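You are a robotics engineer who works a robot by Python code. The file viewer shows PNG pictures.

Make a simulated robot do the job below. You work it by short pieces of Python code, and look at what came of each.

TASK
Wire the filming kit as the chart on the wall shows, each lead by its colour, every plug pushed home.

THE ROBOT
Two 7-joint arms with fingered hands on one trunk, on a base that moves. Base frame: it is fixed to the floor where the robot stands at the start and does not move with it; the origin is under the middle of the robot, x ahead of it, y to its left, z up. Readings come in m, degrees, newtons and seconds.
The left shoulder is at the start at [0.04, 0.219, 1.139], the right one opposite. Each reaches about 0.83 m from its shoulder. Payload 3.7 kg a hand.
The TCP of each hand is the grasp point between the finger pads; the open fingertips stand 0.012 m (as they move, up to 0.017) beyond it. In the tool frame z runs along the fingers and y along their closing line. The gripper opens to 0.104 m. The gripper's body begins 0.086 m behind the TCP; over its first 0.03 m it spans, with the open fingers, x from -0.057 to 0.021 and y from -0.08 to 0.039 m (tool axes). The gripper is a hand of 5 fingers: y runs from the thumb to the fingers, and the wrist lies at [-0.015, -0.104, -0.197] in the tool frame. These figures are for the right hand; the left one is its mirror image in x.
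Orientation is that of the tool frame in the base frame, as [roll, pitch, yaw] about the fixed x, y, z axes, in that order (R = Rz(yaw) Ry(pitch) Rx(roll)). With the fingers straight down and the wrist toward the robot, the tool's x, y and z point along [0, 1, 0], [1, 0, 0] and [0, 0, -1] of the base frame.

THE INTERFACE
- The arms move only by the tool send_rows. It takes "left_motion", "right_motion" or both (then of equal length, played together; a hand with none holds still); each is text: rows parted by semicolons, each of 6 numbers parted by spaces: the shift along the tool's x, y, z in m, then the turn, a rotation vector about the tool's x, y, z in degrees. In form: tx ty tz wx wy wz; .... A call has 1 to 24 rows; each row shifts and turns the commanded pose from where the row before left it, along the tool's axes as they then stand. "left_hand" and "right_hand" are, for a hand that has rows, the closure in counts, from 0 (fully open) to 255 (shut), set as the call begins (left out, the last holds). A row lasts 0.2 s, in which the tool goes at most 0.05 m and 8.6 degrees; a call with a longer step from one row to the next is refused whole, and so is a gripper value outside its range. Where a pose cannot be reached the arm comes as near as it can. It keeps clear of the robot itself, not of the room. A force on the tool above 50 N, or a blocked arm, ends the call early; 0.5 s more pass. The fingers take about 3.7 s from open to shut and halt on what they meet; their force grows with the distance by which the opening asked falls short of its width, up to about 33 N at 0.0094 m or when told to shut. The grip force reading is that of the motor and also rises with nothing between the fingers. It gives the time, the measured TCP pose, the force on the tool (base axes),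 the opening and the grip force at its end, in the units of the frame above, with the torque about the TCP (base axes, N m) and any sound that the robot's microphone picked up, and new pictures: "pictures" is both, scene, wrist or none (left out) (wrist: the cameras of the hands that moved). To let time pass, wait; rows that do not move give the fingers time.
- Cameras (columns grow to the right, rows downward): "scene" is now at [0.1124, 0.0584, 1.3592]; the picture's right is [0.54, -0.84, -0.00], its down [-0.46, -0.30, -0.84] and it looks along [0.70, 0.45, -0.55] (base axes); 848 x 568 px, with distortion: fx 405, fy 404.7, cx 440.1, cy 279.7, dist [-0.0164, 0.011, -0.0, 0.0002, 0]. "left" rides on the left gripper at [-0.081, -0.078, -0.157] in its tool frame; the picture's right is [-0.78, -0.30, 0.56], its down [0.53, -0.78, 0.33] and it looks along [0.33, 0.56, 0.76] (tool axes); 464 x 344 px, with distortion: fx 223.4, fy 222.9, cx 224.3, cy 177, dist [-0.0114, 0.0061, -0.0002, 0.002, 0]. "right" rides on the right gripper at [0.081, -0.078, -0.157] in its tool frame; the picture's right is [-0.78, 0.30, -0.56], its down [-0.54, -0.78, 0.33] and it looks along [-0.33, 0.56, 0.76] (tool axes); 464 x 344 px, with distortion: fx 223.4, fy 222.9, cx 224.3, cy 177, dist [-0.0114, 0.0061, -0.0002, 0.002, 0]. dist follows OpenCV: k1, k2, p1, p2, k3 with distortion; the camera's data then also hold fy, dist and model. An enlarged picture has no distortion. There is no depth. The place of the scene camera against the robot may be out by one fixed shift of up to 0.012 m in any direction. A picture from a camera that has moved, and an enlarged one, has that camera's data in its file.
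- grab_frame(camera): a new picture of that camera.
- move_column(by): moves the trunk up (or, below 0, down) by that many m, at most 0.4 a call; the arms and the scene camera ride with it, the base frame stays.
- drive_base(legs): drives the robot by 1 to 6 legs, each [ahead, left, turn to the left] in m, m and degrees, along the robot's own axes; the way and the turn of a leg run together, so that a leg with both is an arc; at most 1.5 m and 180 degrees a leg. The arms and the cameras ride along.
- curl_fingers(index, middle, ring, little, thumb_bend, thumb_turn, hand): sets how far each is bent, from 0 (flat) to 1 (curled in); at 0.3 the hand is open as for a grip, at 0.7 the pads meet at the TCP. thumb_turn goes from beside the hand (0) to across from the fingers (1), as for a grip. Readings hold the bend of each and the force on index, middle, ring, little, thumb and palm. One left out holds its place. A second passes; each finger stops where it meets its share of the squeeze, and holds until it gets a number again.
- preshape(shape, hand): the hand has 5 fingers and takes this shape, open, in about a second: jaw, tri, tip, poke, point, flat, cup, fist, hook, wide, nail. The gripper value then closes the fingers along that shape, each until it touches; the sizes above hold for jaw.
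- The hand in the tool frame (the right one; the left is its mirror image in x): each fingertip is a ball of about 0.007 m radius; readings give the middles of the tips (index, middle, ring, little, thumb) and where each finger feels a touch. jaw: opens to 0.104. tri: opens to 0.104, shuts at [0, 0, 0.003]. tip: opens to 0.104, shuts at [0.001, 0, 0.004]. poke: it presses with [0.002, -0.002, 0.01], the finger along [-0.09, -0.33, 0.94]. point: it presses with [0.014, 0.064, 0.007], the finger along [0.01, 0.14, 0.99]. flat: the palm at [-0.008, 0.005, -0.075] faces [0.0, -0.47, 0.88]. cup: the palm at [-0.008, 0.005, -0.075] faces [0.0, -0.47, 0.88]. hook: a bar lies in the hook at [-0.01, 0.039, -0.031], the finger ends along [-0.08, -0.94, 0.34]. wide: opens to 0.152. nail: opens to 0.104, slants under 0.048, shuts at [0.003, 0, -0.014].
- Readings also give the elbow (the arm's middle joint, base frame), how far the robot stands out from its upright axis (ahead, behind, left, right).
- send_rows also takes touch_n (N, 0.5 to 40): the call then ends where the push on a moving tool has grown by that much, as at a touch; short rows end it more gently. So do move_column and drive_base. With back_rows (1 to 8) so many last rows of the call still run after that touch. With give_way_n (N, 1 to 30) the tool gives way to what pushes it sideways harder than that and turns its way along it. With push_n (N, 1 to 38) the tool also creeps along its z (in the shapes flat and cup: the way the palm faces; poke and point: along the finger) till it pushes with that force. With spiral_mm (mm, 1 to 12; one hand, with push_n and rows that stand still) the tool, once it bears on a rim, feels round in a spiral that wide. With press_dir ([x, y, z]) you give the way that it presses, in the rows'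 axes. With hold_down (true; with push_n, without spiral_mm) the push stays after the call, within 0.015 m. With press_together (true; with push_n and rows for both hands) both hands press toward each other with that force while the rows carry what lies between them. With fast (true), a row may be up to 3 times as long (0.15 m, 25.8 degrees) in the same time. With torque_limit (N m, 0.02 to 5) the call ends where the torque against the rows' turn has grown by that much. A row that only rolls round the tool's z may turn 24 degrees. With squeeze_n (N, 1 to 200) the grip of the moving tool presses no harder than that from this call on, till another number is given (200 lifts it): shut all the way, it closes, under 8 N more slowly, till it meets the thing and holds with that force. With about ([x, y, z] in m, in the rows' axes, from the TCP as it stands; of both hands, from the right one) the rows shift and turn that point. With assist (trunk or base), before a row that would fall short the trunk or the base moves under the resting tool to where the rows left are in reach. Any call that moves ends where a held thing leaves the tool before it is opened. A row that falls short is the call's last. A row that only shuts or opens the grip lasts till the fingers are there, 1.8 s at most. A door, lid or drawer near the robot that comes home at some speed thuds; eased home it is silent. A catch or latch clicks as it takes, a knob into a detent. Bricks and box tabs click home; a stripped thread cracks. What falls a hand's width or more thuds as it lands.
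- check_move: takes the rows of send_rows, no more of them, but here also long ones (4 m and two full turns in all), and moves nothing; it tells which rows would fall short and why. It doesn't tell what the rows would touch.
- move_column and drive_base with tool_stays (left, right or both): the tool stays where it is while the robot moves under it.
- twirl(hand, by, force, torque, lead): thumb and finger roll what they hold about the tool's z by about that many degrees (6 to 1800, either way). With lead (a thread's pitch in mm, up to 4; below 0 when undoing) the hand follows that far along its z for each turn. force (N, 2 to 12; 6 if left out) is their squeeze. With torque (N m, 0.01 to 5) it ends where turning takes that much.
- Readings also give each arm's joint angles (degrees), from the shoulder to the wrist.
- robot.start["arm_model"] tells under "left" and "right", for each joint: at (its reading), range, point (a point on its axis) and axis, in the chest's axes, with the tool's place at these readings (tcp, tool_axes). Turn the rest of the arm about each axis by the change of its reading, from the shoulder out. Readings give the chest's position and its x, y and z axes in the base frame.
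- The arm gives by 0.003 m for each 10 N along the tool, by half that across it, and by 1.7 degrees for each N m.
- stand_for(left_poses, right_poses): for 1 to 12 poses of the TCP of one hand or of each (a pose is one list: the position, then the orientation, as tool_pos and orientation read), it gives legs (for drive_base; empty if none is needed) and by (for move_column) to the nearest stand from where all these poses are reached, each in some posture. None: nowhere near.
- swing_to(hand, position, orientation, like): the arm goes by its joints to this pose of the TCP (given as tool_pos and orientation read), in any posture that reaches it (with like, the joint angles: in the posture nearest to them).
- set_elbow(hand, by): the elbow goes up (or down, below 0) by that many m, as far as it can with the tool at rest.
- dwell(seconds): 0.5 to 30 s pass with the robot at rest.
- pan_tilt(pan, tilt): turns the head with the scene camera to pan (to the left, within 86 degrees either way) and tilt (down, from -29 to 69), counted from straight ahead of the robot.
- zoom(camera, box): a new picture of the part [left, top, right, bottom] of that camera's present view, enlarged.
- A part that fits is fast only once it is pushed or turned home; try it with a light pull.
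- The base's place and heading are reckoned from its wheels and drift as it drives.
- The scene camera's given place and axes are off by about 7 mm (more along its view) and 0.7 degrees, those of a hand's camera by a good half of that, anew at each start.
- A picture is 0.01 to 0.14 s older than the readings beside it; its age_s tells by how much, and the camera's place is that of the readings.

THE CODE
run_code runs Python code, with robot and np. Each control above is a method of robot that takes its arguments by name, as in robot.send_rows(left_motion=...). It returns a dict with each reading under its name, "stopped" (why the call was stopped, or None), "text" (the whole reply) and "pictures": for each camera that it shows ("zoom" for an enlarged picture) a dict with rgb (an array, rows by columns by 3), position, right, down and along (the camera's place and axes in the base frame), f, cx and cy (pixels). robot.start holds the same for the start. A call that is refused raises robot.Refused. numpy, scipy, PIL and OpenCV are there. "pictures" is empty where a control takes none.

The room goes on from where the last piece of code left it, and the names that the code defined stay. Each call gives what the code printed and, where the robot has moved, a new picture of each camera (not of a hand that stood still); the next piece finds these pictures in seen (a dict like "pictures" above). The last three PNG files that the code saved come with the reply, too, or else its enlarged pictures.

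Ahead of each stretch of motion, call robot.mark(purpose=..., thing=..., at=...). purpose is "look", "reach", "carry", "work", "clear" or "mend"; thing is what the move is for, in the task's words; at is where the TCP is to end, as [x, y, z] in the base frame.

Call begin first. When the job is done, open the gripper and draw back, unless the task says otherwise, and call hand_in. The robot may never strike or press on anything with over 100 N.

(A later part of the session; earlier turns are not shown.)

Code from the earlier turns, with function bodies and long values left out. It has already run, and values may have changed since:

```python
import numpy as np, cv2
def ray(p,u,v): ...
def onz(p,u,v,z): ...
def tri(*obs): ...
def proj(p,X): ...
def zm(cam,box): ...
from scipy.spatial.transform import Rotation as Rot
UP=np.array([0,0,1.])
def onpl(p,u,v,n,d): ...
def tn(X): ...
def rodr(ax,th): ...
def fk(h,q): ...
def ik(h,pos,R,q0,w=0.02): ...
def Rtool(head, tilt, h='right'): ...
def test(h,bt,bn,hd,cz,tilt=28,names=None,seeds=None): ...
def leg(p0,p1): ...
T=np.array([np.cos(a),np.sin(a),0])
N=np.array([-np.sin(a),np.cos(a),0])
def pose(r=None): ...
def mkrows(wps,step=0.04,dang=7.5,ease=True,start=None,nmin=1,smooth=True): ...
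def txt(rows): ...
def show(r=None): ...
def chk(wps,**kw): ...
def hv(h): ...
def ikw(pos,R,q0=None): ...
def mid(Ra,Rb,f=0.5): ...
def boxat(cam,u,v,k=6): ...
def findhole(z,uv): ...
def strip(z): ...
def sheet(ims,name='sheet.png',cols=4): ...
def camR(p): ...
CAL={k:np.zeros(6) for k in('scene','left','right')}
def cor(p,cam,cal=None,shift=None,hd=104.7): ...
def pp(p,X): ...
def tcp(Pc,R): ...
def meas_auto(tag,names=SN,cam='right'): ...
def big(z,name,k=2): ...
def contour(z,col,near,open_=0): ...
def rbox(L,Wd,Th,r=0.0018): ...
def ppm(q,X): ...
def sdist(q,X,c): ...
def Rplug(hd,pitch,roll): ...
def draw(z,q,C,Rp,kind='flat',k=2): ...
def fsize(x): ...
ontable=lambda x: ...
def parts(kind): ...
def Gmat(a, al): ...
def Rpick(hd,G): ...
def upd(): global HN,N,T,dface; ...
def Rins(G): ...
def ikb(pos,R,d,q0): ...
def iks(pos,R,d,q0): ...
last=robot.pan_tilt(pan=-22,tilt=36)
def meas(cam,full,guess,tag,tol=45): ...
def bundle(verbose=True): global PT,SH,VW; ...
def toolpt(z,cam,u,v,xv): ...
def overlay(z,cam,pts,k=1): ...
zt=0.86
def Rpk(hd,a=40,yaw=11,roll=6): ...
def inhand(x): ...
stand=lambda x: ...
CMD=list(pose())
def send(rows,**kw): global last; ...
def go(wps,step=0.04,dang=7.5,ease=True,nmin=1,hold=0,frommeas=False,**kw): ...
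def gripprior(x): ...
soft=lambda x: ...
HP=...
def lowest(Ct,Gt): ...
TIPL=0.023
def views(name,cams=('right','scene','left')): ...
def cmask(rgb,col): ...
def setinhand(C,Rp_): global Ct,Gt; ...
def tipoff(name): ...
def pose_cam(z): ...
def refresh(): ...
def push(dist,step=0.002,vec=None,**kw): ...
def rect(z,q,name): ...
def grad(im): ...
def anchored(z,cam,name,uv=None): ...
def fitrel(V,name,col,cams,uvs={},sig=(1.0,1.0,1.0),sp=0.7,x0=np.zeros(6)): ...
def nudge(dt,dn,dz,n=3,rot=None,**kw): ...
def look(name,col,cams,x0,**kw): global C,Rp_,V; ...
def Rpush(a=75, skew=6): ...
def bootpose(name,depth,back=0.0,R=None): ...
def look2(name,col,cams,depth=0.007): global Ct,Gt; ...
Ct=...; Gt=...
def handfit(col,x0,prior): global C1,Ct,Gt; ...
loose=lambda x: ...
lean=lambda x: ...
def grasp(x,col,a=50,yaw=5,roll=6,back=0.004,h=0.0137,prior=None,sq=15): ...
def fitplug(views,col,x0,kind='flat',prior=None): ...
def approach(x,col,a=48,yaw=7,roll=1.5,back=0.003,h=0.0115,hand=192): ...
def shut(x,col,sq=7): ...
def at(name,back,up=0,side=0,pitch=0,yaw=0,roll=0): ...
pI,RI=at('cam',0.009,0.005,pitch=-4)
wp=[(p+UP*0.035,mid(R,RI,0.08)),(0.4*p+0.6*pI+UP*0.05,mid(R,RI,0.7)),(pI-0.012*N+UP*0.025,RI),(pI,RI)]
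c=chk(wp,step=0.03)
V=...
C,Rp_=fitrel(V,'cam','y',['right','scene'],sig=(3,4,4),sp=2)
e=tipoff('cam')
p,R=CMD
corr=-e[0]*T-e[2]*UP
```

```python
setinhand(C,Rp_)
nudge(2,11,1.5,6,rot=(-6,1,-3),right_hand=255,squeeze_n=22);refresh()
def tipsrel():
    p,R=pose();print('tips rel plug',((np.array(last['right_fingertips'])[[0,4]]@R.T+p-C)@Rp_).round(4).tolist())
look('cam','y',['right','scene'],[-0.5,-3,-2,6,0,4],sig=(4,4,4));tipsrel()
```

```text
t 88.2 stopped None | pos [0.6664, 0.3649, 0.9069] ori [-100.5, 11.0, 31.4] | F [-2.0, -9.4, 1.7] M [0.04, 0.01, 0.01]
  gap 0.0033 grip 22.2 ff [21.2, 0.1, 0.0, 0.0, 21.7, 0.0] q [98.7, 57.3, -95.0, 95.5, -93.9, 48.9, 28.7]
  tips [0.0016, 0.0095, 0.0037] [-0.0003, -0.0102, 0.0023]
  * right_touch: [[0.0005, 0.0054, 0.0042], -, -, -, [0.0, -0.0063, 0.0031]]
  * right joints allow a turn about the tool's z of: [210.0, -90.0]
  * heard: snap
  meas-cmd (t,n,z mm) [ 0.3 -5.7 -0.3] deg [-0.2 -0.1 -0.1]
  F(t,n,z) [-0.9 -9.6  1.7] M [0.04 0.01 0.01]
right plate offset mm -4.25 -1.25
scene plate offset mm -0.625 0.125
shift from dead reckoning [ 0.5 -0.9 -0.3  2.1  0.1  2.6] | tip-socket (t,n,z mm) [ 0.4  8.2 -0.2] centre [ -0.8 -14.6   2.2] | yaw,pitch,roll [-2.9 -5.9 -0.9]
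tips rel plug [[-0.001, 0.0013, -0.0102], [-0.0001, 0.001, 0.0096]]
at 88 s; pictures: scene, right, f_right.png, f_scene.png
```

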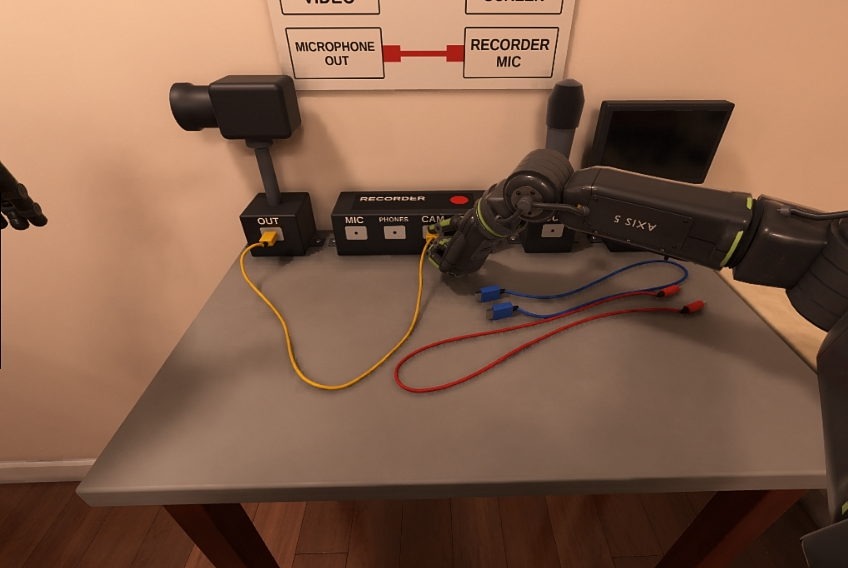

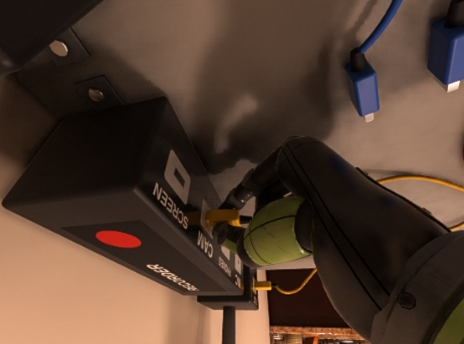

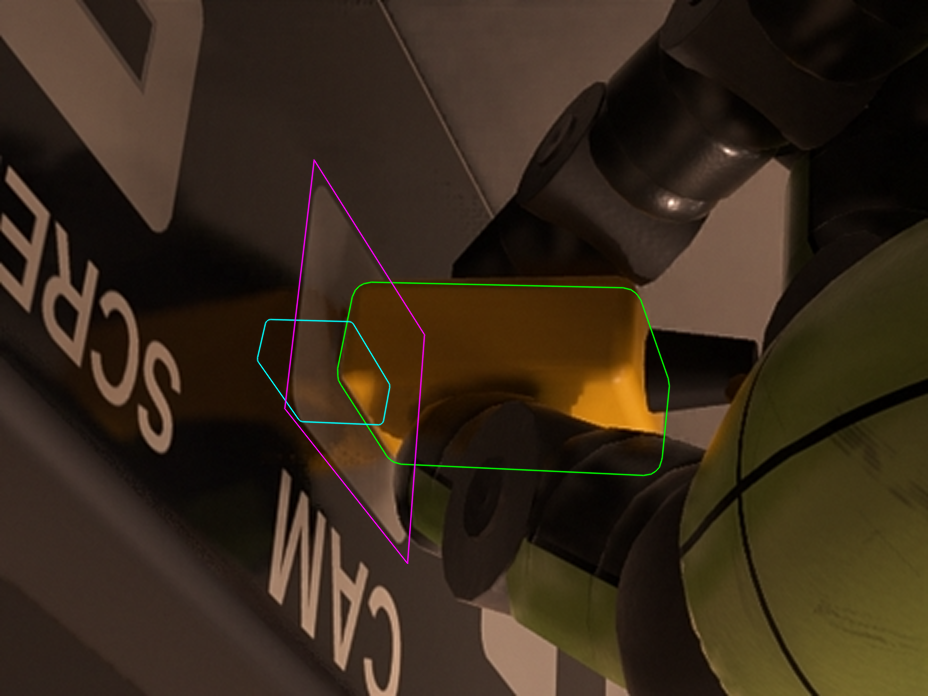

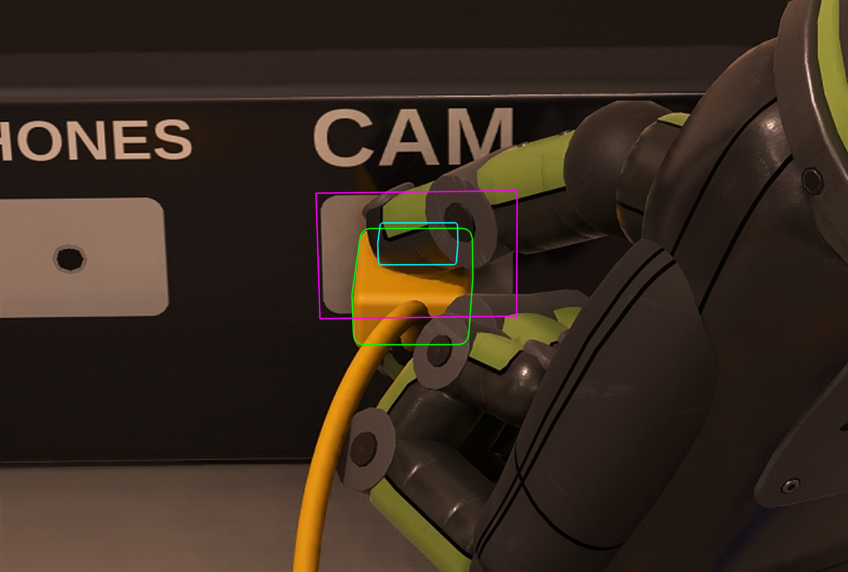

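```python
setinhand(C,Rp_)
nudge(0.5,3,-1.5,3,rot=(4.5,0,1.5));refresh()
look('cam','y',['right','scene'],[0,0,0,0,0,0],sig=(4,4,4));setinhand(C,Rp_)
nudge(0,-10.5,0,4);refresh()
look('cam','y',['right','scene'],[0,1,0,0,0,0],sig=(4,4,4))
```

```text
t 89.4 stopped None | pos [0.6673, 0.3657, 0.9063] ori [-97.0, 8.3, 33.8] | F [0.5, -13.5, 1.0] M [0.02, 0.04, 0.05]
  gap 0.0033 grip 21.6 ff [22.6, 0.0, 0.1, 0.1, 22.9, 0.0] q [97.4, 58.6, -95.3, 97.2, -97.7, 45.1, 27.6]
  tips [0.0013, 0.009, 0.0054] [-0.0001, -0.0101, 0.0024]
  * right_touch: [[-0.0007, 0.0066, 0.0042], -, -, -, [-0.0003, -0.0052, 0.0029]]
  * right joints allow a turn about the tool's z of: [210.0, -80.0]
  meas-cmd (t,n,z mm) [ 0.6 -7.8  0.5] deg [-0.3 -0.   0.3]
  F(t,n,z) [  2.1 -13.4   1. ] M [0.02 0.04 0.05]
right plate offset mm 2.0 0.125
scene plate offset mm -0.75 0.0
shift from dead reckoning [-2.3 -1.5 -0.2  2.9 -1.1  0. ] | tip-socket (t,n,z mm) [0.3 9.2 1.4] centre [ -0.1 -13.8   0.8] | yaw,pitch,roll [-1.   1.4 -1.6]
t 90.5 stopped None | pos [0.6662, 0.3634, 0.9061] ori [-96.7, 8.0, 33.5] | F [-2.2, 2.7, 1.0] M [0.09, -0.03, 0.02]
  gap 0.003 grip 21.9 ff [21.2, 0.0, 0.0, 0.1, 21.6, 0.0] q [97.6, 59.2, -95.3, 98.9, -99.4, 45.3, 29.6]
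  tips [0.0013, 0.0093, 0.004] [0.0021, -0.0108, 0.0037]
  * right_touch: [[0.001, 0.0053, 0.0045], -, -, -, [0.0021, -0.0064, 0.003]]
  * right joints allow a turn about the tool's z of: [210.0, -80.0]
  meas-cmd (t,n,z mm) [-0.1  0.2  0.4] deg [ 0.1 -0.1 -0.1]
  F(t,n,z) [-2.5  2.4  1. ] M [ 0.09 -0.02  0.02]
right plate offset mm -2.125 -2.375
scene plate offset mm -0.625 0.0
shift from dead reckoning [ 1.   3.3  1.4 -2.4  0.7  0.2] | tip-socket (t,n,z mm) [0.5 8.9 0.9] centre [  0.1 -14.1   1.2] | yaw,pitch,roll [-1.1 -0.7 -1. ]
at 91 s; pictures: scene, right, f_right.png, f_scene.png
```

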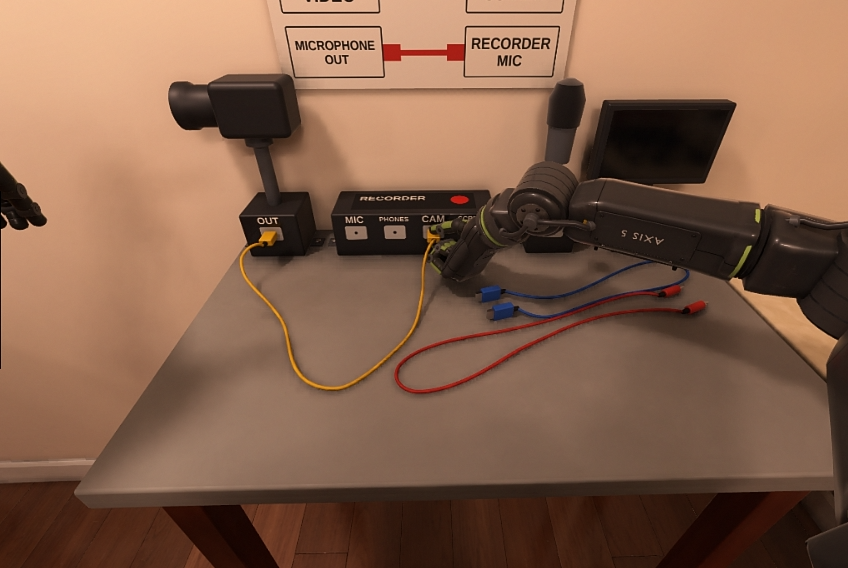

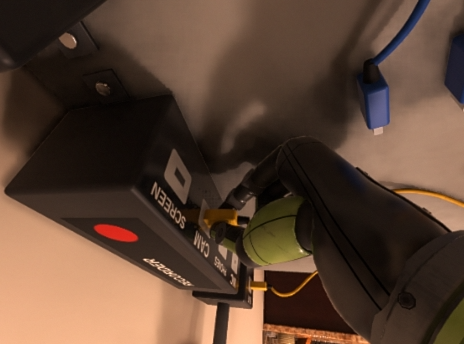

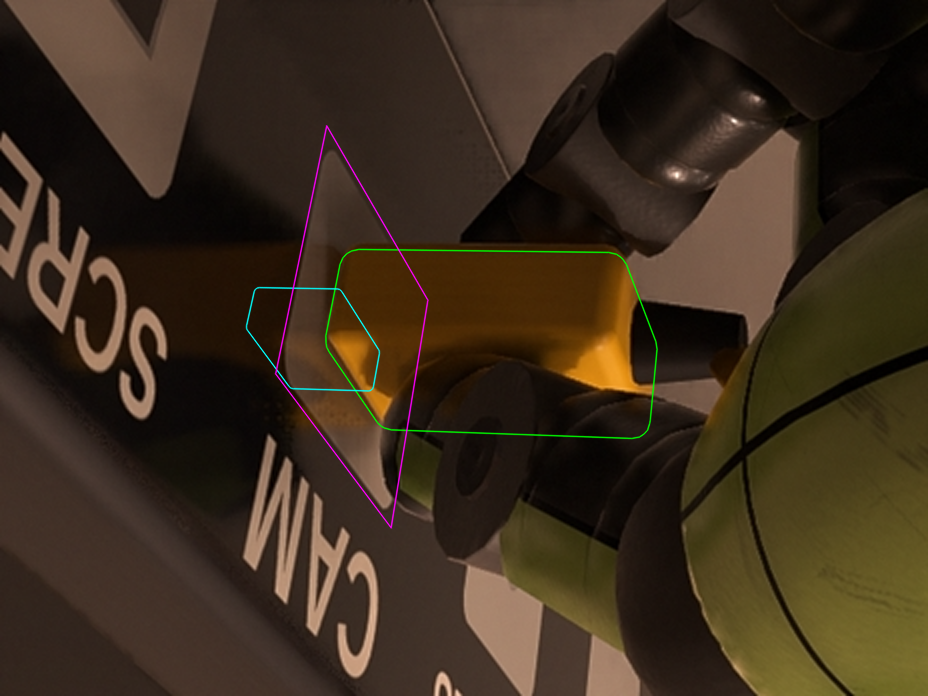

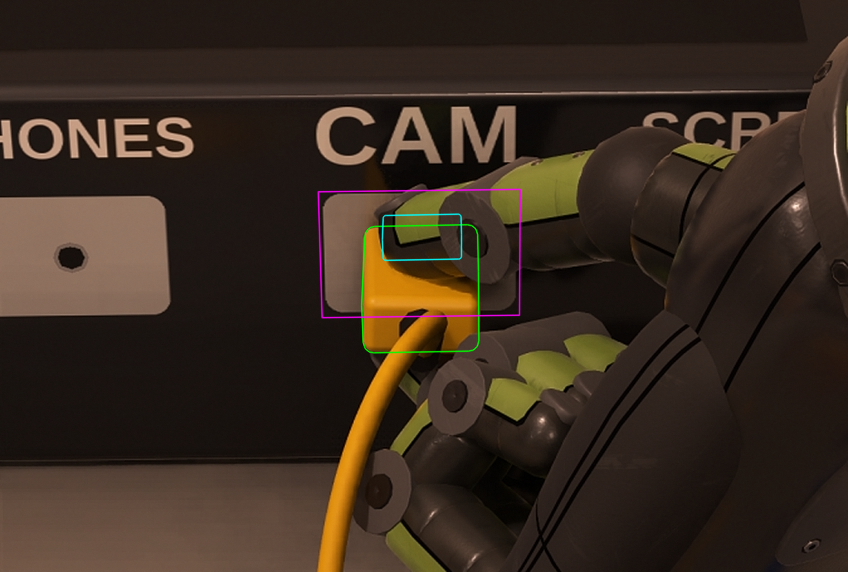

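```python
def release(name,thing,side=0.028):
    p,R=pose();CMD[:]=[p,R];R2=rodr(T,np.radians(-4))@R
    robot.mark(purpose='clear',thing=thing,at=[float(v) for v in p+side*T+UP*0.006-0.004*N])
    send([np.zeros(6)],right_hand=190)
    go([(p+0.012*T+UP*0.005-0.002*N,R),(p+side*T+UP*0.007-0.004*N,R2)],step=0.01)
full=robot.grab_frame(camera='scene')['pictures']['scene']
Db=zm('scene',boxat('scene',495,302,9))
xB1=fitplug([('scene',Db)],'b',[0.7324,0.2559,0.87,190.4,0,-90],prior=stand)
release('cam','yellow plug in RECORDER CAM')
if max(last['right_finger forces'])<1:
    robot.mark(purpose='reach',thing='blue lead, first plug',at=[0.736,0.256,0.873])
    last=robot.move_column(by=0.10);show();CMD[:]=pose()
    Rp=Rpk(190.4,48,7,2);pH=tcp(np.array([0.7324,0.2559,0.872+0.02])-0.002*hv(190.4),Rp)
    print(ikw(pH,Rp));p,R=CMD
    wp=[(pH+UP*0.05+0.02*N,mid(R,Rp,0.85)),(pH+UP*0.02,Rp),(pH,Rp)];c=chk(wp,step=0.035,dang=8)
```

```text
fit [  0.7325   0.2549   0.8699 190.098    0.0831 -90.1108] cost 55.7 n 189
t 92.0 stopped None | pos [0.6679, 0.3621, 0.9054] ori [-96.9, 8.3, 33.4] | F [0.2, 0.4, 0.7] M [0.02, 0.01, -0.01]
  gap 0.0262 grip 0.1 ff [0.0, 0.0, 0.1, 0.1, 0.0, 0.0] q [97.6, 59.4, -95.3, 99.1, -99.3, 45.4, 29.7]
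  tips [0.0006, 0.0212, 0.004] [-0.0003, -0.0215, 0.0027]
  * left_mean force: [-0.19, 0.28, 0.0]
  * right_mean force: [-0.63, 0.83, -0.11]
  * right joints allow a turn about the tool's z of: [210.0, -80.0]
  meas-cmd (t,n,z mm) [ 0.6 -0.7  1.1] deg [-0.1  0.1 -0.2]
t 93.4 stopped None | pos [0.6943, 0.3546, 0.9133] ori [-99.8, 10.7, 33.0] | F [0.4, -0.1, -0.3] M [0.01, 0.0, -0.01]
  gap 0.0262 grip 0.0 ff [0.1, 0.0, 0.0, 0.0, 0.0, 0.1] q [98.6, 62.9, -93.6, 98.6, -91.3, 49.4, 23.6]
  tips [0.0006, 0.0212, 0.004] [-0.0003, -0.0215, 0.0027]
  * right joints allow a turn about the tool's z of: [180.0, -80.0]
  meas-cmd (t,n,z mm) [-0.3 -1.1  2. ] deg [ 0.1  0.1 -0.1]
t 95.1 stopped None | pos [0.6953, 0.3541, 1.0119] ori [-99.8, 10.7, 33.0] | F [0.0, -0.7, 0.0] M [0.01, 0.0, -0.01]
  gap 0.0262 grip 0.1 ff [0.0, 0.0, 0.2, 0.0, 0.0, 0.1] q [99.5, 63.0, -94.9, 98.9, -91.1, 48.9, 23.8]
  tips [0.0006, 0.0212, 0.004] [-0.0003, -0.0215, 0.0027]
(array([  54.,   79.,  -67.,  106.,  -84.,   21., -139.]), np.float64(0.001), np.float64(33.3))
19 rows: every row is in reach
right fingertips at the last pose, as now bent (base frame): [[0.731, 0.276, 0.893], [0.777, 0.253, 0.919], [0.794, 0.251, 0.913], [0.806, 0.25, 0.909], [0.735, 0.234, 0.892]]
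at 95 s; pictures: scene, right, left, fit0.png
```

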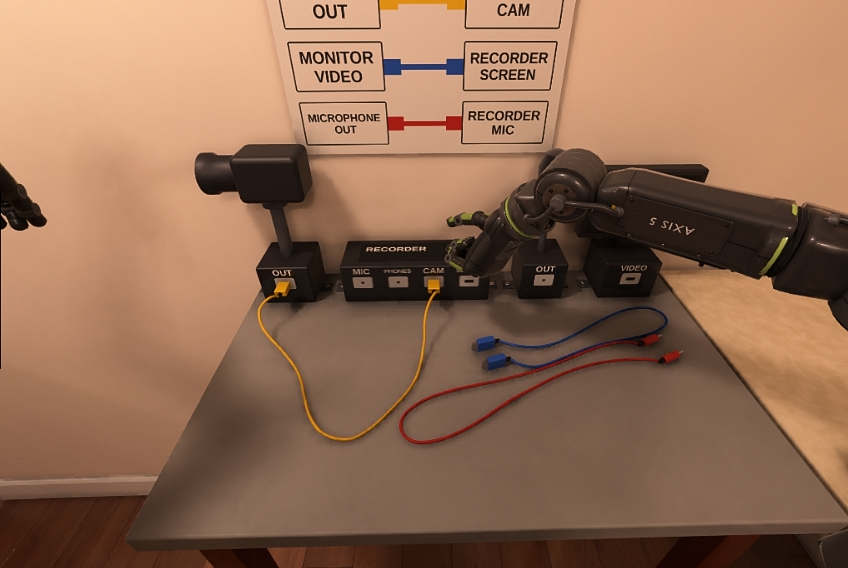

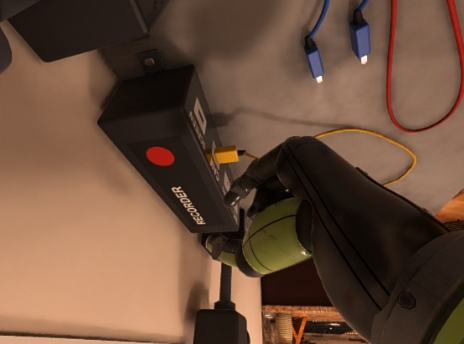

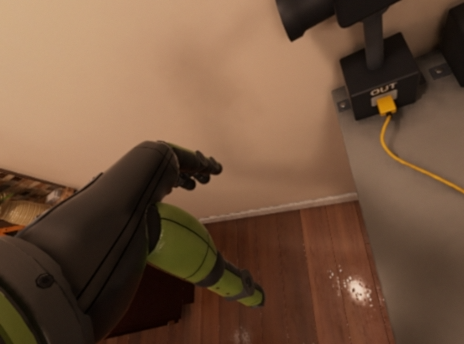

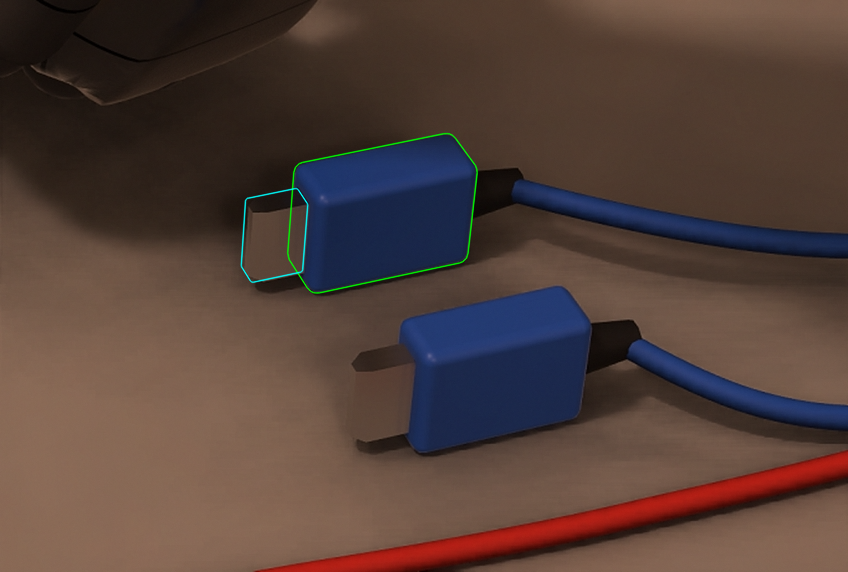

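```python
def sweep(rows):
    p,R=CMD;P={'cam':[0.085,-0.085,-0.167],'wrist':[-0.015,-0.104,-0.197],'tcp':[0,0,0]};o={k:[] for k in P};low=[]
    for r_ in rows:
        p=p+R@r_[:3];R=R@Rot.from_rotvec(r_[3:],degrees=True).as_matrix()
        for k in P: o[k].append(tn(p+R@P[k]))
        low.append((HP@R.T+p)[:,2].min()-zt)
    for k in P: a=np.array(o[k]);print(k,'nearest the devices',a[a[:,1].argmax()].round(3))
    print('knuckle height',np.round(low,3));return np.array(o['cam'])[:,1].max(),np.array(o['wrist'])[:,1].max()
cm,wm=sweep(mkrows(wp,0.035,8,start=tuple(CMD)))
if cm<0.435 and wm<0.40:
    go(wp,step=0.035,dang=8,right_hand=197)
    x=handfit('b',[0.7325,0.2549,0.87,190.1,0,-90],stand)
```

```text
cam nearest the devices [0.828 0.385 1.112]
wrist nearest the devices [0.774 0.3   1.144]
tcp nearest the devices [0.651 0.43  1.01 ]
knuckle height [0.115 0.11  0.106 0.1   0.093 0.086 0.08  0.075 0.072 0.07  0.069 0.068
 0.066 0.066 0.066 0.062 0.055 0.047 0.03 ]
t 100.0 stopped None | pos [0.7351, 0.2555, 0.8958] ori [177.5, -48.2, -174.8] | F [0.2, -0.6, 1.3] M [0.0, 0.0, -0.01]
  gap 0.0245 grip 0.0 ff [0.0, 0.0, 0.0, 0.1, 0.1, 0.1] q [86.0, 80.1, -103.4, 106.2, -76.9, 15.3, -140.9]
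  tips [0.0003, 0.0195, 0.0041] [0.0, -0.0192, 0.003]
  * right joints allow a turn about the tool's z of: [0.0, 0.0]
  meas-cmd (t,n,z mm) [-1.9 -0.9  1.8] deg [-0.4  0.2 -0.1]
fit [  0.7347   0.2544   0.87   190.3182  -0.0021 -90.0014] cost 98.9 n 162
tips in plug frame (idx,thumb) [[-0.0013, -0.0242, -0.0196], [0.0025, -0.0236, 0.0189]]
plug centre in tool [-0.018  -0.0008  0.019 ] axis [ 0.6666 -0.1239  0.735 ] normal [-0.0613 -0.9919 -0.1116]
at 100 s; pictures: scene, right, fit0.png
```

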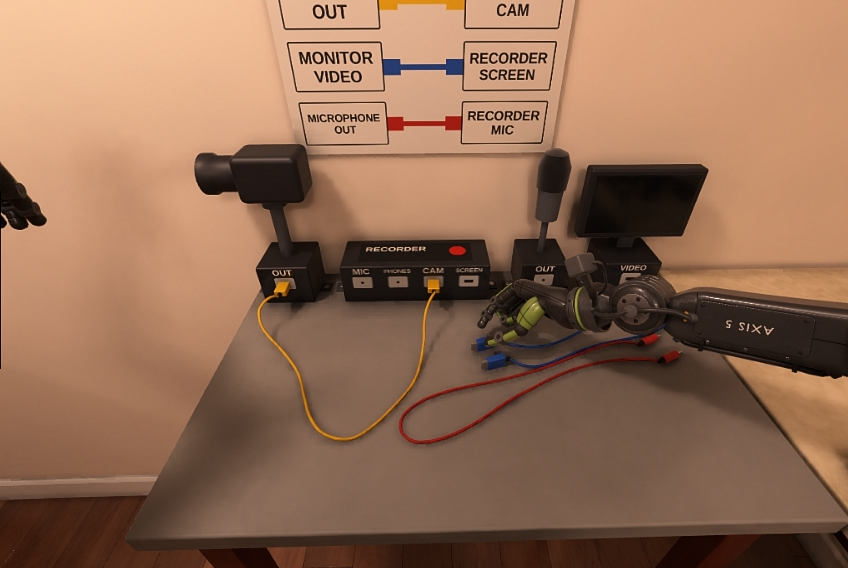

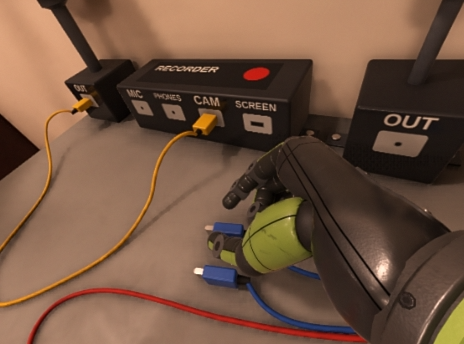

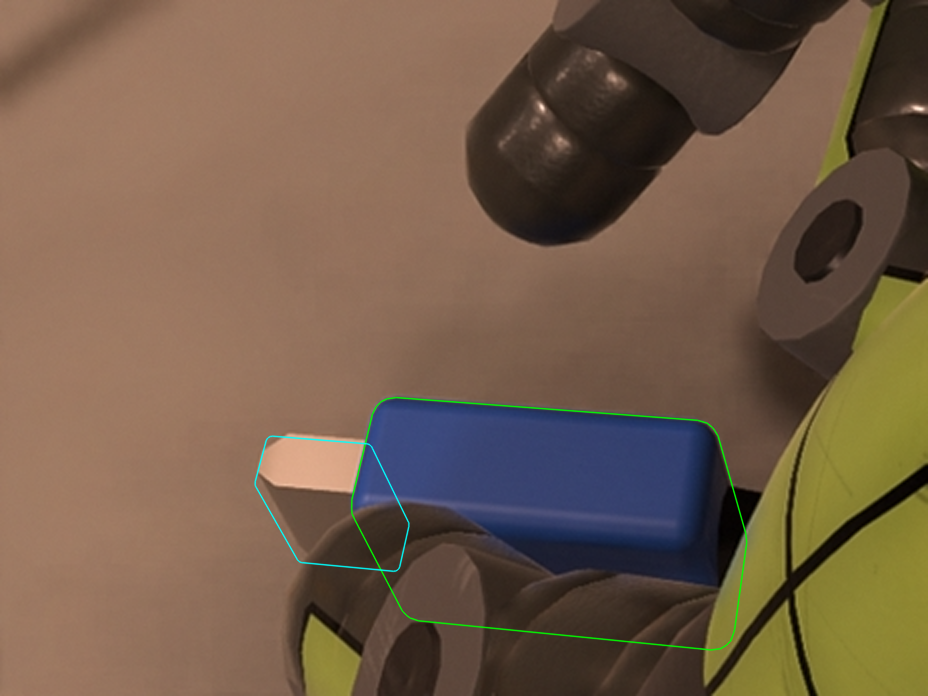

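```python
ims=meas_auto('r12',['mic','phones','screen','micout']);bundle(False);print(PT['screen'],PT['micout'],CAL['right'])
x=handfit('b',x,stand)
x=approach(x,'b',48,7,2,back=0.003,h=0.0118,hand=197)
def tipsin(x):
    p,R=pose();return (np.array(last['right_fingertips'])[[0,4]]@R.T+p-x[:3])@Rplug(*x[3:])
tp=tipsin(x)
if tp[:,1].min()>-0.0045 and abs(tp[:,2].mean()-0.001)<0.002 and abs(x[5]+90)<5 and max(last['right_finger forces'])<4:
    x=shut(x,'b',7.5)
```

```text
right r12 mic:2 phones:3 screen:5 micout:14
[0.73   0.375  0.9046] [0.8615 0.3598 0.9045] [-0.0023 -0.0018 -0.0012 -0.0001 -0.0027  0.0007]
fit [  0.7345   0.2545   0.87   190.2474  -0.0033 -90.0016] cost 98.3 n 162
tips in plug frame (idx,thumb) [[-0.0015, -0.0242, -0.0195], [0.0022, -0.0236, 0.0191]]
plug centre in tool [-0.0179 -0.0007  0.0192] axis [ 0.6667 -0.1226  0.7352] normal [-0.0604 -0.992  -0.1107]
t 101.3 stopped None | pos [0.7391, 0.2553, 0.8737] ori [177.0, -48.2, -174.5] | F [-0.7, 0.4, 0.1] M [0.03, 0.01, -0.01]
  gap 0.0245 grip 0.1 ff [0.1, 0.1, 0.0, 0.1, 0.1, 0.0] q [81.9, 79.4, -103.0, 104.7, -72.5, 12.1, -147.1]
  tips [0.0003, 0.0195, 0.0041] [0.0, -0.0192, 0.003]
  * right joints allow a turn about the tool's z of: [0.0, 0.0]
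  meas-cmd (t,n,z mm) [-1.5 -0.5  2. ] deg [-0.4  0.2 -0.2]
fit [  0.7333   0.2554   0.8696 190.5795  -0.     -90.9788] cost 57.0 n 196
tips in plug frame (idx,thumb) [[-0.0049, -0.0017, -0.0187], [-0.001, -0.0016, 0.0198]]
plug centre in tool [0.0009 0.0003 0.0069] axis [ 0.6661 -0.128   0.7348] normal [-0.0729 -0.9916 -0.1066]
t 103.2 stopped None | pos [0.7388, 0.255, 0.8738] ori [176.9, -48.1, -174.4] | F [-0.3, -0.3, 0.0] M [0.0, 0.0, -0.02]
  gap 0.0101 grip 7.5 ff [6.3, 0.0, 0.0, 0.0, 6.3, 0.1] q [81.9, 79.5, -103.0, 104.8, -72.6, 12.0, -147.1]
  tips [0.0021, 0.0107, 0.002] [0.0001, -0.0109, 0.0028]
  * left_mean force: [0.13, 0.04, -0.04]
  * right_mean force: [-0.06, 0.09, -0.03]
  * right_touch: [[0.0007, 0.0061, 0.0036], -, -, -, [0.0014, -0.0053, 0.0025]]
  * right joints allow a turn about the tool's z of: [0.0, 0.0]
  meas-cmd (t,n,z mm) [-1.7 -0.9  2.1] deg [-0.3  0.1 -0.2]
fit [  0.7343   0.2547   0.8714 190.6932  -0.3602 -94.9774] cost 121.4 n 199
tips in plug frame (idx,thumb) [[-0.003, -0.002, -0.0106], [-0.0009, -0.0011, 0.011]]
plug centre in tool [ 0.0012 -0.0001  0.0049] axis [ 0.6613 -0.1297  0.7388] normal [-0.125  -0.9902 -0.062 ]
clearance [0.0053 0.0087 0.0116 0.0199 0.016  0.0078]
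at 103 s; pictures: scene, right, fit0.png
```

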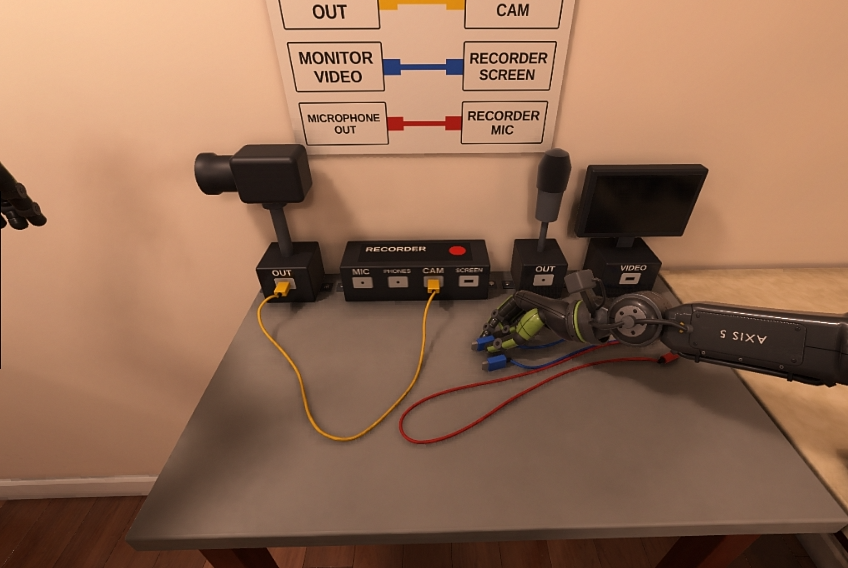

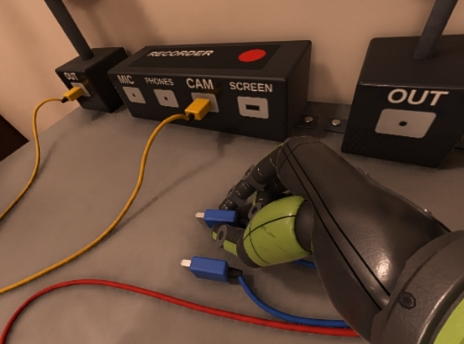

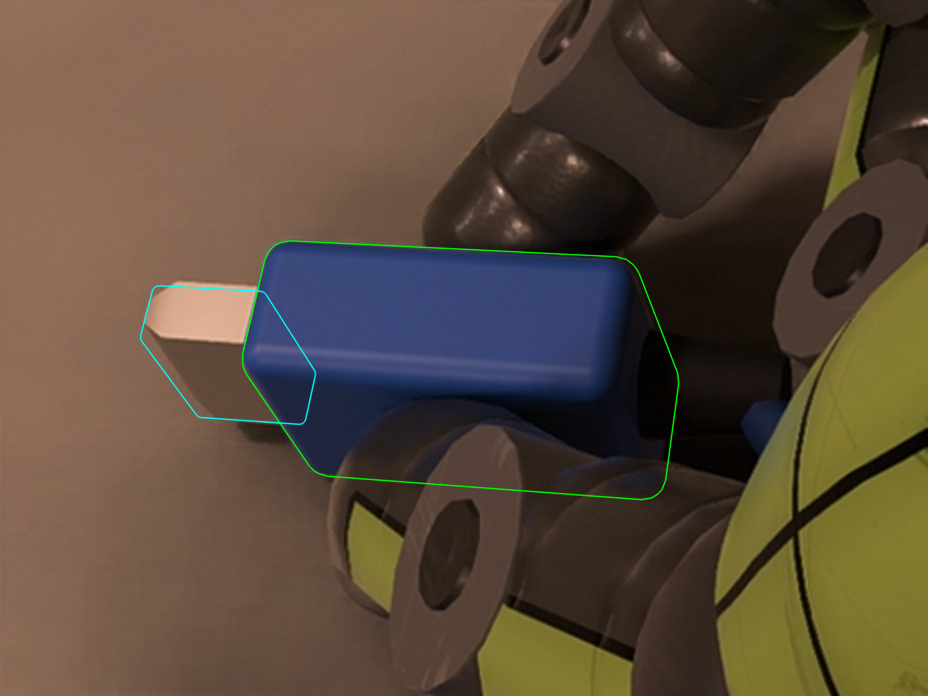

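```python
pI,RI=at('screen',0.009,0.004,pitch=-3,roll=-2)
p,R=CMD
wp=[(p+UP*0.04,mid(R,RI,0.06)),(0.4*p+0.6*pI+UP*0.055,mid(R,RI,0.7)),(pI-0.012*N+UP*0.025,RI),(pI,RI)]
c=chk(wp,step=0.03,dang=8);cm,wm=sweep(mkrows(wp,0.03,8,start=tuple(CMD)))
if 'every row' in c['text'] and cm<0.435:
    robot.mark(purpose='carry',thing='blue lead, first plug to RECORDER SCREEN',at=[float(v) for v in at('screen',-0.009)[0]])
    go(wp,step=0.03,dang=8,right_hand=255,squeeze_n=10);refresh()
    look('screen','b',['right','scene'],[0,0,0,0,0,0],sig=(3,4,4),sp=2)
```

```text
19 rows: every row is in reach
right fingertips at the last pose, as now bent (base frame): [[0.728, 0.34, 0.899], [0.751, 0.293, 0.921], [0.743, 0.277, 0.927], [0.738, 0.266, 0.93], [0.727, 0.342, 0.92]]
cam nearest the devices [0.86  0.369 1.003]
wrist nearest the devices [0.806 0.285 1.039]
tcp nearest the devices [0.684 0.421 0.91 ]
knuckle height [0.02  0.042 0.04  0.039 0.038 0.037 0.037 0.036 0.036 0.036 0.038 0.041
 0.045 0.046 0.046 0.046 0.043 0.041 0.028 0.015]
t 107.9 stopped None | pos [0.7264, 0.3379, 0.9112] ori [-97.3, 7.6, 34.6] | F [0.8, -1.0, 0.0] M [-0.01, -0.03, 0.01]
  gap 0.0094 grip 9.9 ff [8.9, 0.1, 0.0, 0.1, 8.9, 0.1] q [86.8, 69.1, -98.4, 103.0, -102.8, 33.6, 23.0]
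  tips [0.001, 0.0098, 0.0035] [0.0005, -0.0104, 0.0019]
  * right_touch: [[0.0008, 0.005, 0.0027], -, -, -, [0.0012, -0.0052, 0.0029]]
  * right joints allow a turn about the tool's z of: [270.0, -50.0]
  meas-cmd (t,n,z mm) [-1.7 -0.9  0.8] deg [-0.  -0.1 -0.1]
right plate offset mm 0.0 1.1250000000000002
scene plate offset mm -1.0 0.25
shift from dead reckoning [-0.1 -0.4 -1.   0.3  3.8 -0. ] | tip-socket (t,n,z mm) [-2.5 -9.6  4.6] centre [ -2.4 -32.6   5.8] | yaw,pitch,roll [ 0.2 -2.9  1.6]
at 108 s; pictures: scene, right, f_right.png, f_scene.png
```

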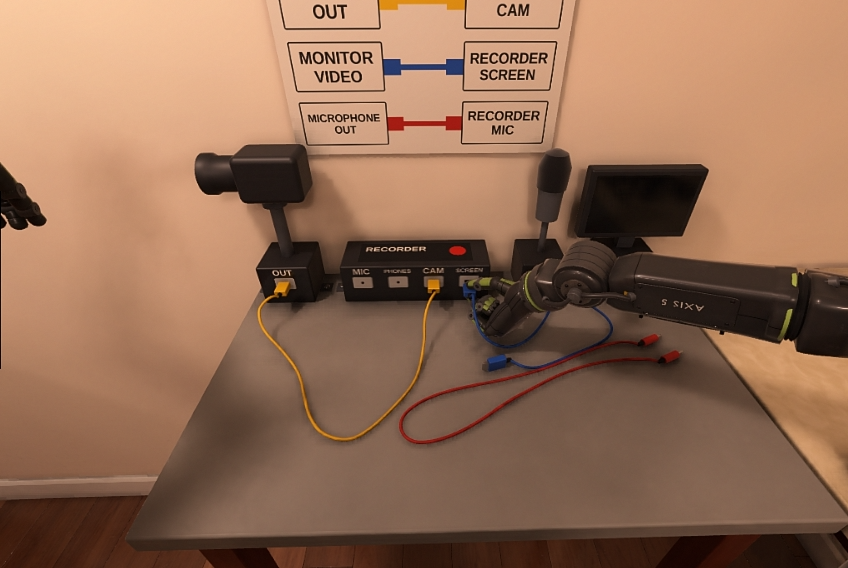

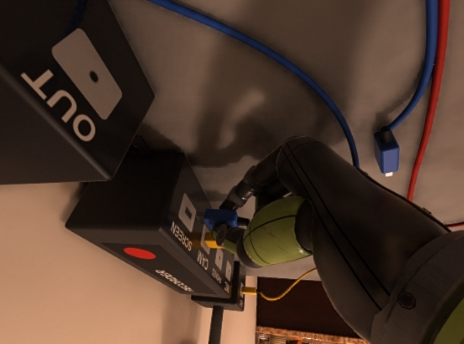

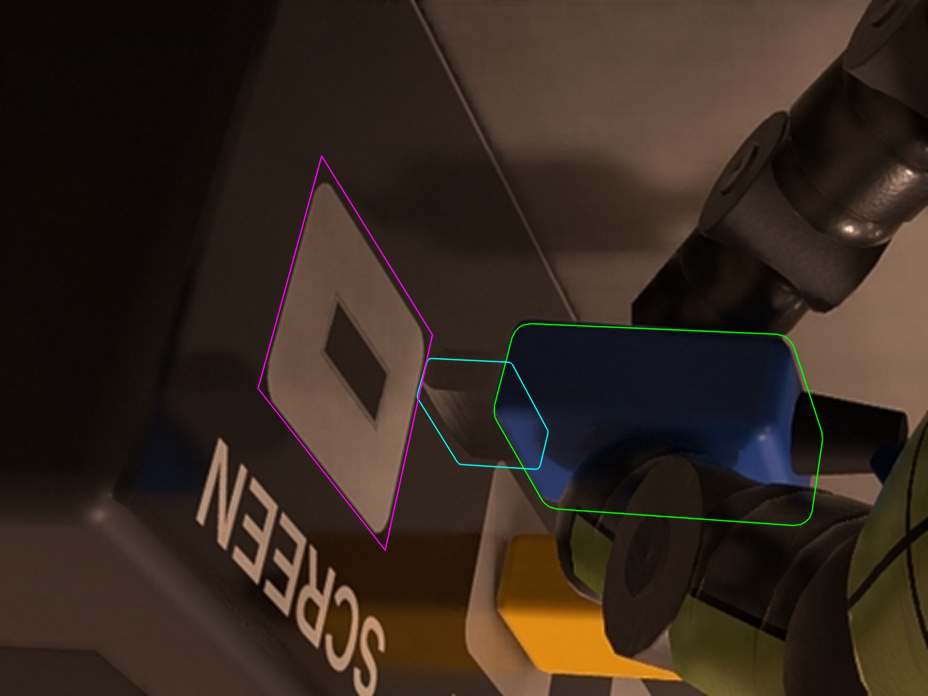

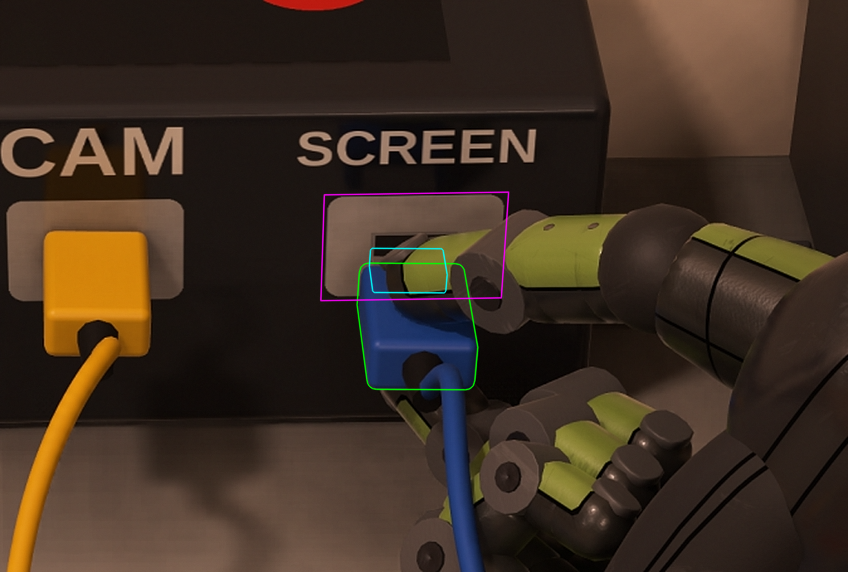

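```python
def enter(name,thing,dz=0.0,depth=0.004):
    setinhand(C,Rp_);e=tipoff(name);p,R=CMD;corr=-e[0]*T-(e[2]-dz)*UP
    robot.mark(purpose='work',thing=thing,at=[float(v) for v in p+corr+N*(0.009-e[1])])
    go([(p+corr+N*(-e[1]-0.0045),R),(p+corr+N*(depth-e[1]),R)],step=0.003,touch_n=4);refresh()
enter('screen','blue plug into RECORDER SCREEN',dz=0.0003)
look('screen','b',['right','scene'],[0,0,0,0,0,0],sig=(3,3,3));setinhand(C,Rp_);e=tipoff('screen')
if e[1]>0.001 and abs(e[0])<0.001 and abs(e[2])<0.0012:
    nudge(1,12,0.5,6,rot=(-2,0,-3),right_hand=255,squeeze_n=22);refresh()
    look('screen','b',['right','scene'],[0,-1.5,-0.5,3,0,2],sig=(4,4,4));tipsrel()
```

```text
t 109.6 stopped None | pos [0.7304, 0.3503, 0.9069] ori [-97.4, 7.6, 34.5] | F [-0.2, -3.5, 0.1] M [0.02, 0.04, 0.0]
  gap 0.0096 grip 10.1 ff [9.4, 0.1, 0.0, 0.0, 9.5, 0.1] q [86.1, 67.8, -98.1, 99.4, -99.5, 32.8, 18.8]
  tips [0.0006, 0.0094, 0.0039] [0.0005, -0.0104, 0.0019]
  * right_touch: [[-0.0001, 0.0055, 0.0031], -, -, -, [-0.0001, -0.0055, 0.0027]]
  * right joints allow a turn about the tool's z of: [270.0, -50.0]
  meas-cmd (t,n,z mm) [-1.6 -1.8  0.8] deg [-0.1 -0.2 -0.2]
right plate offset mm -0.375 -0.125
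scene plate offset mm -1.1250000000000002 0.25
shift from dead reckoning [ 0.8 -1.1  1.4  2.1 -0.3 -0.1] | tip-socket (t,n,z mm) [0.2 1.8 1.1] centre [  0.2 -21.2   1.5] | yaw,pitch,roll [ 0.1 -0.8  1.3]
t 111.1 stopped None | pos [0.7335, 0.3555, 0.9055] ori [-99.2, 9.4, 31.3] | F [1.2, -17.0, -0.1] M [-0.09, 0.09, 0.1]
  gap 0.0079 grip 22.4 ff [21.4, 0.0, 0.1, 0.0, 23.1, 0.0] q [86.4, 66.4, -97.7, 97.6, -99.2, 35.0, 22.3]
  tips [0.0022, 0.0121, 0.0037] [-0.0047, -0.0061, -0.0001]
  * right_touch: [[0.0011, 0.0096, 0.0034], -, -, -, [-0.0046, -0.0019, 0.0009]]
  * right joints allow a turn about the tool's z of: [270.0, -50.0]
  meas-cmd (t,n,z mm) [-0.4 -8.2 -1. ] deg [-0.6  0.1 -0.1]
  F(t,n,z) [  3.2 -16.7  -0.1] M [-0.1   0.08  0.1 ]
right plate offset mm 3.125 1.1250000000000002
scene plate offset mm -1.1250000000000002 0.125
shift from dead reckoning [-3.4 -5.1 -2.9 11.  -6.9  7.6] | tip-socket (t,n,z mm) [-0.6  2.5  0.9] centre [  1.3 -20.3  -2.1] | yaw,pitch,roll [ 4.9  7.5 -5.6]
tips rel plug [[0.0019, -0.0033, -0.0101], [0.0017, -0.0025, 0.0097]]
at 111 s; pictures: scene, right, f_right.png, f_scene.png
```

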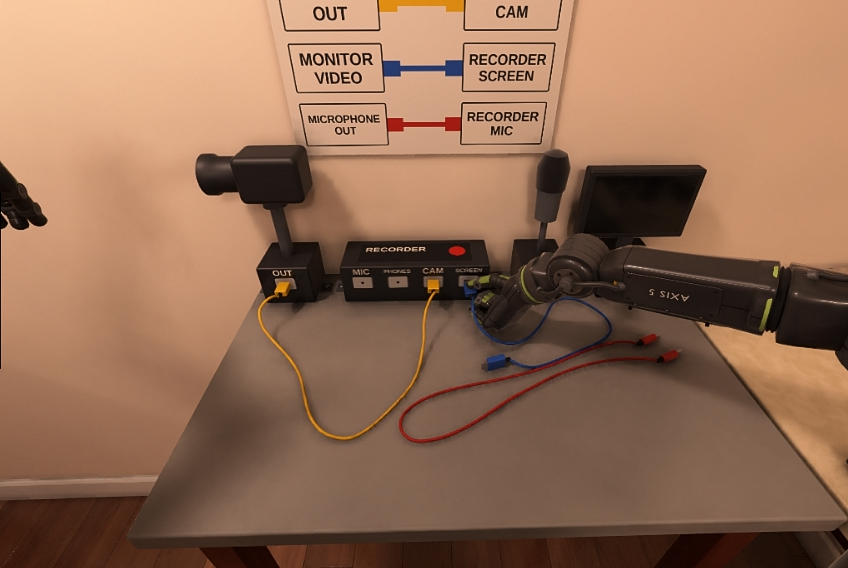

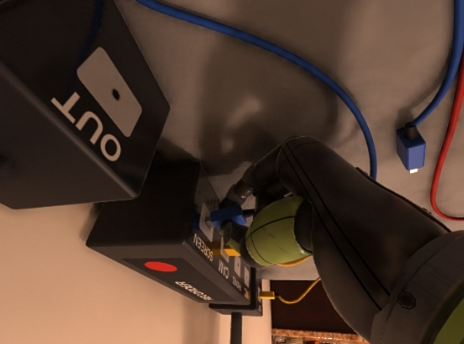

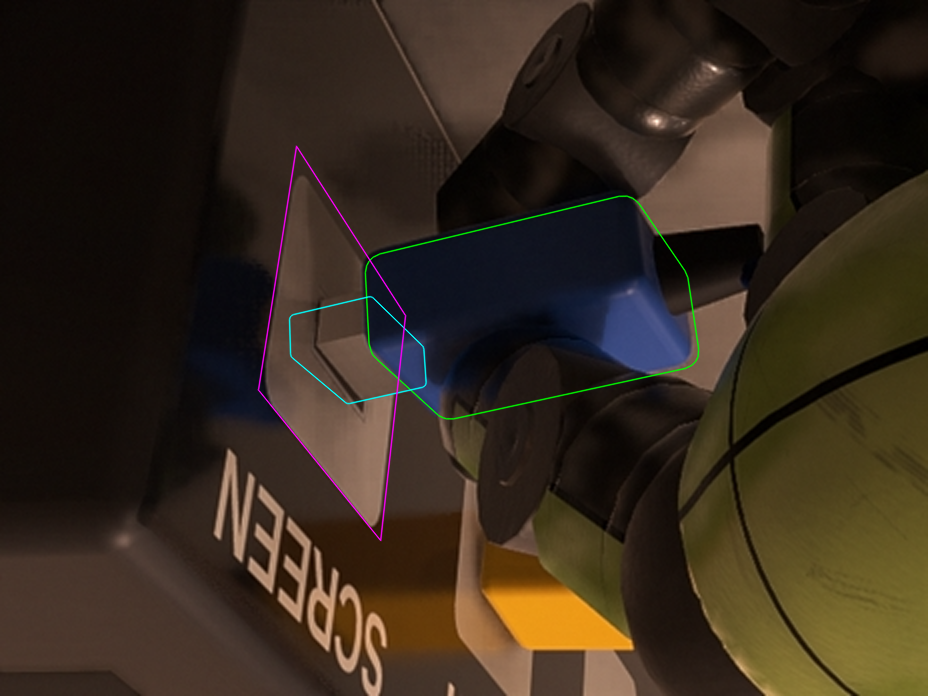

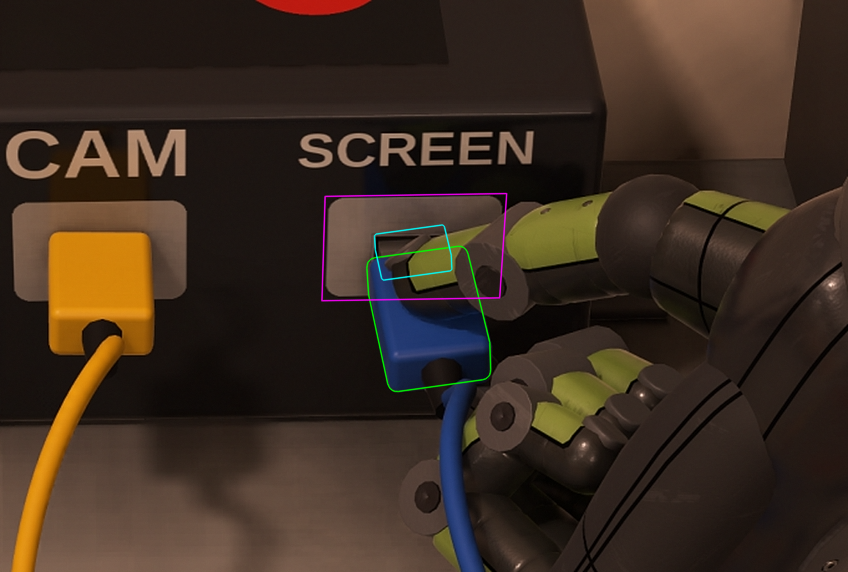

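```python
setinhand(C,Rp_)
nudge(-1,-3,3,6,rot=(-8,4,-7));refresh()
look('screen','b',['right','scene'],[0,0.5,0,0,1,0],sig=(4,4,4));tipsrel()
```

```text
t 112.6 stopped None | pos [0.7322, 0.356, 0.9087] ori [-103.7, 16.9, 23.6] | F [0.7, -8.1, -1.8] M [-0.07, -0.01, 0.02]
  gap 0.0072 grip 21.9 ff [22.3, 0.0, 0.0, 0.0, 20.3, 0.0] q [87.4, 65.3, -96.3, 97.0, -95.8, 39.3, 30.9]
  tips [0.0015, 0.0119, 0.004] [-0.0047, -0.0061, -0.0001]
  * right_touch: [[0.0, 0.0092, 0.0036], -, -, -, [-0.004, 0.0004, 0.0011]]
  * right joints allow a turn about the tool's z of: [300.0, -80.0]
  meas-cmd (t,n,z mm) [-0.7 -5.1 -0.9] deg [-0.5 -0.2  0.2]
  F(t,n,z) [ 1.6 -8.  -1.8] M [-0.07 -0.02  0.02]
right plate offset mm 0.125 0.125
scene plate offset mm -1.0 0.25
shift from dead reckoning [-0.5  1.4 -1.3 -0.   0.5 -1.6] | tip-socket (t,n,z mm) [-0.1  3.7  0.6] centre [ -1.6 -19.2   0.6] | yaw,pitch,roll [-3.7 -0.1 -1.1]
tips rel plug [[0.0005, -0.0032, -0.0084], [0.0004, -0.003, 0.011]]
at 113 s; pictures: scene, right, f_right.png, f_scene.png
```

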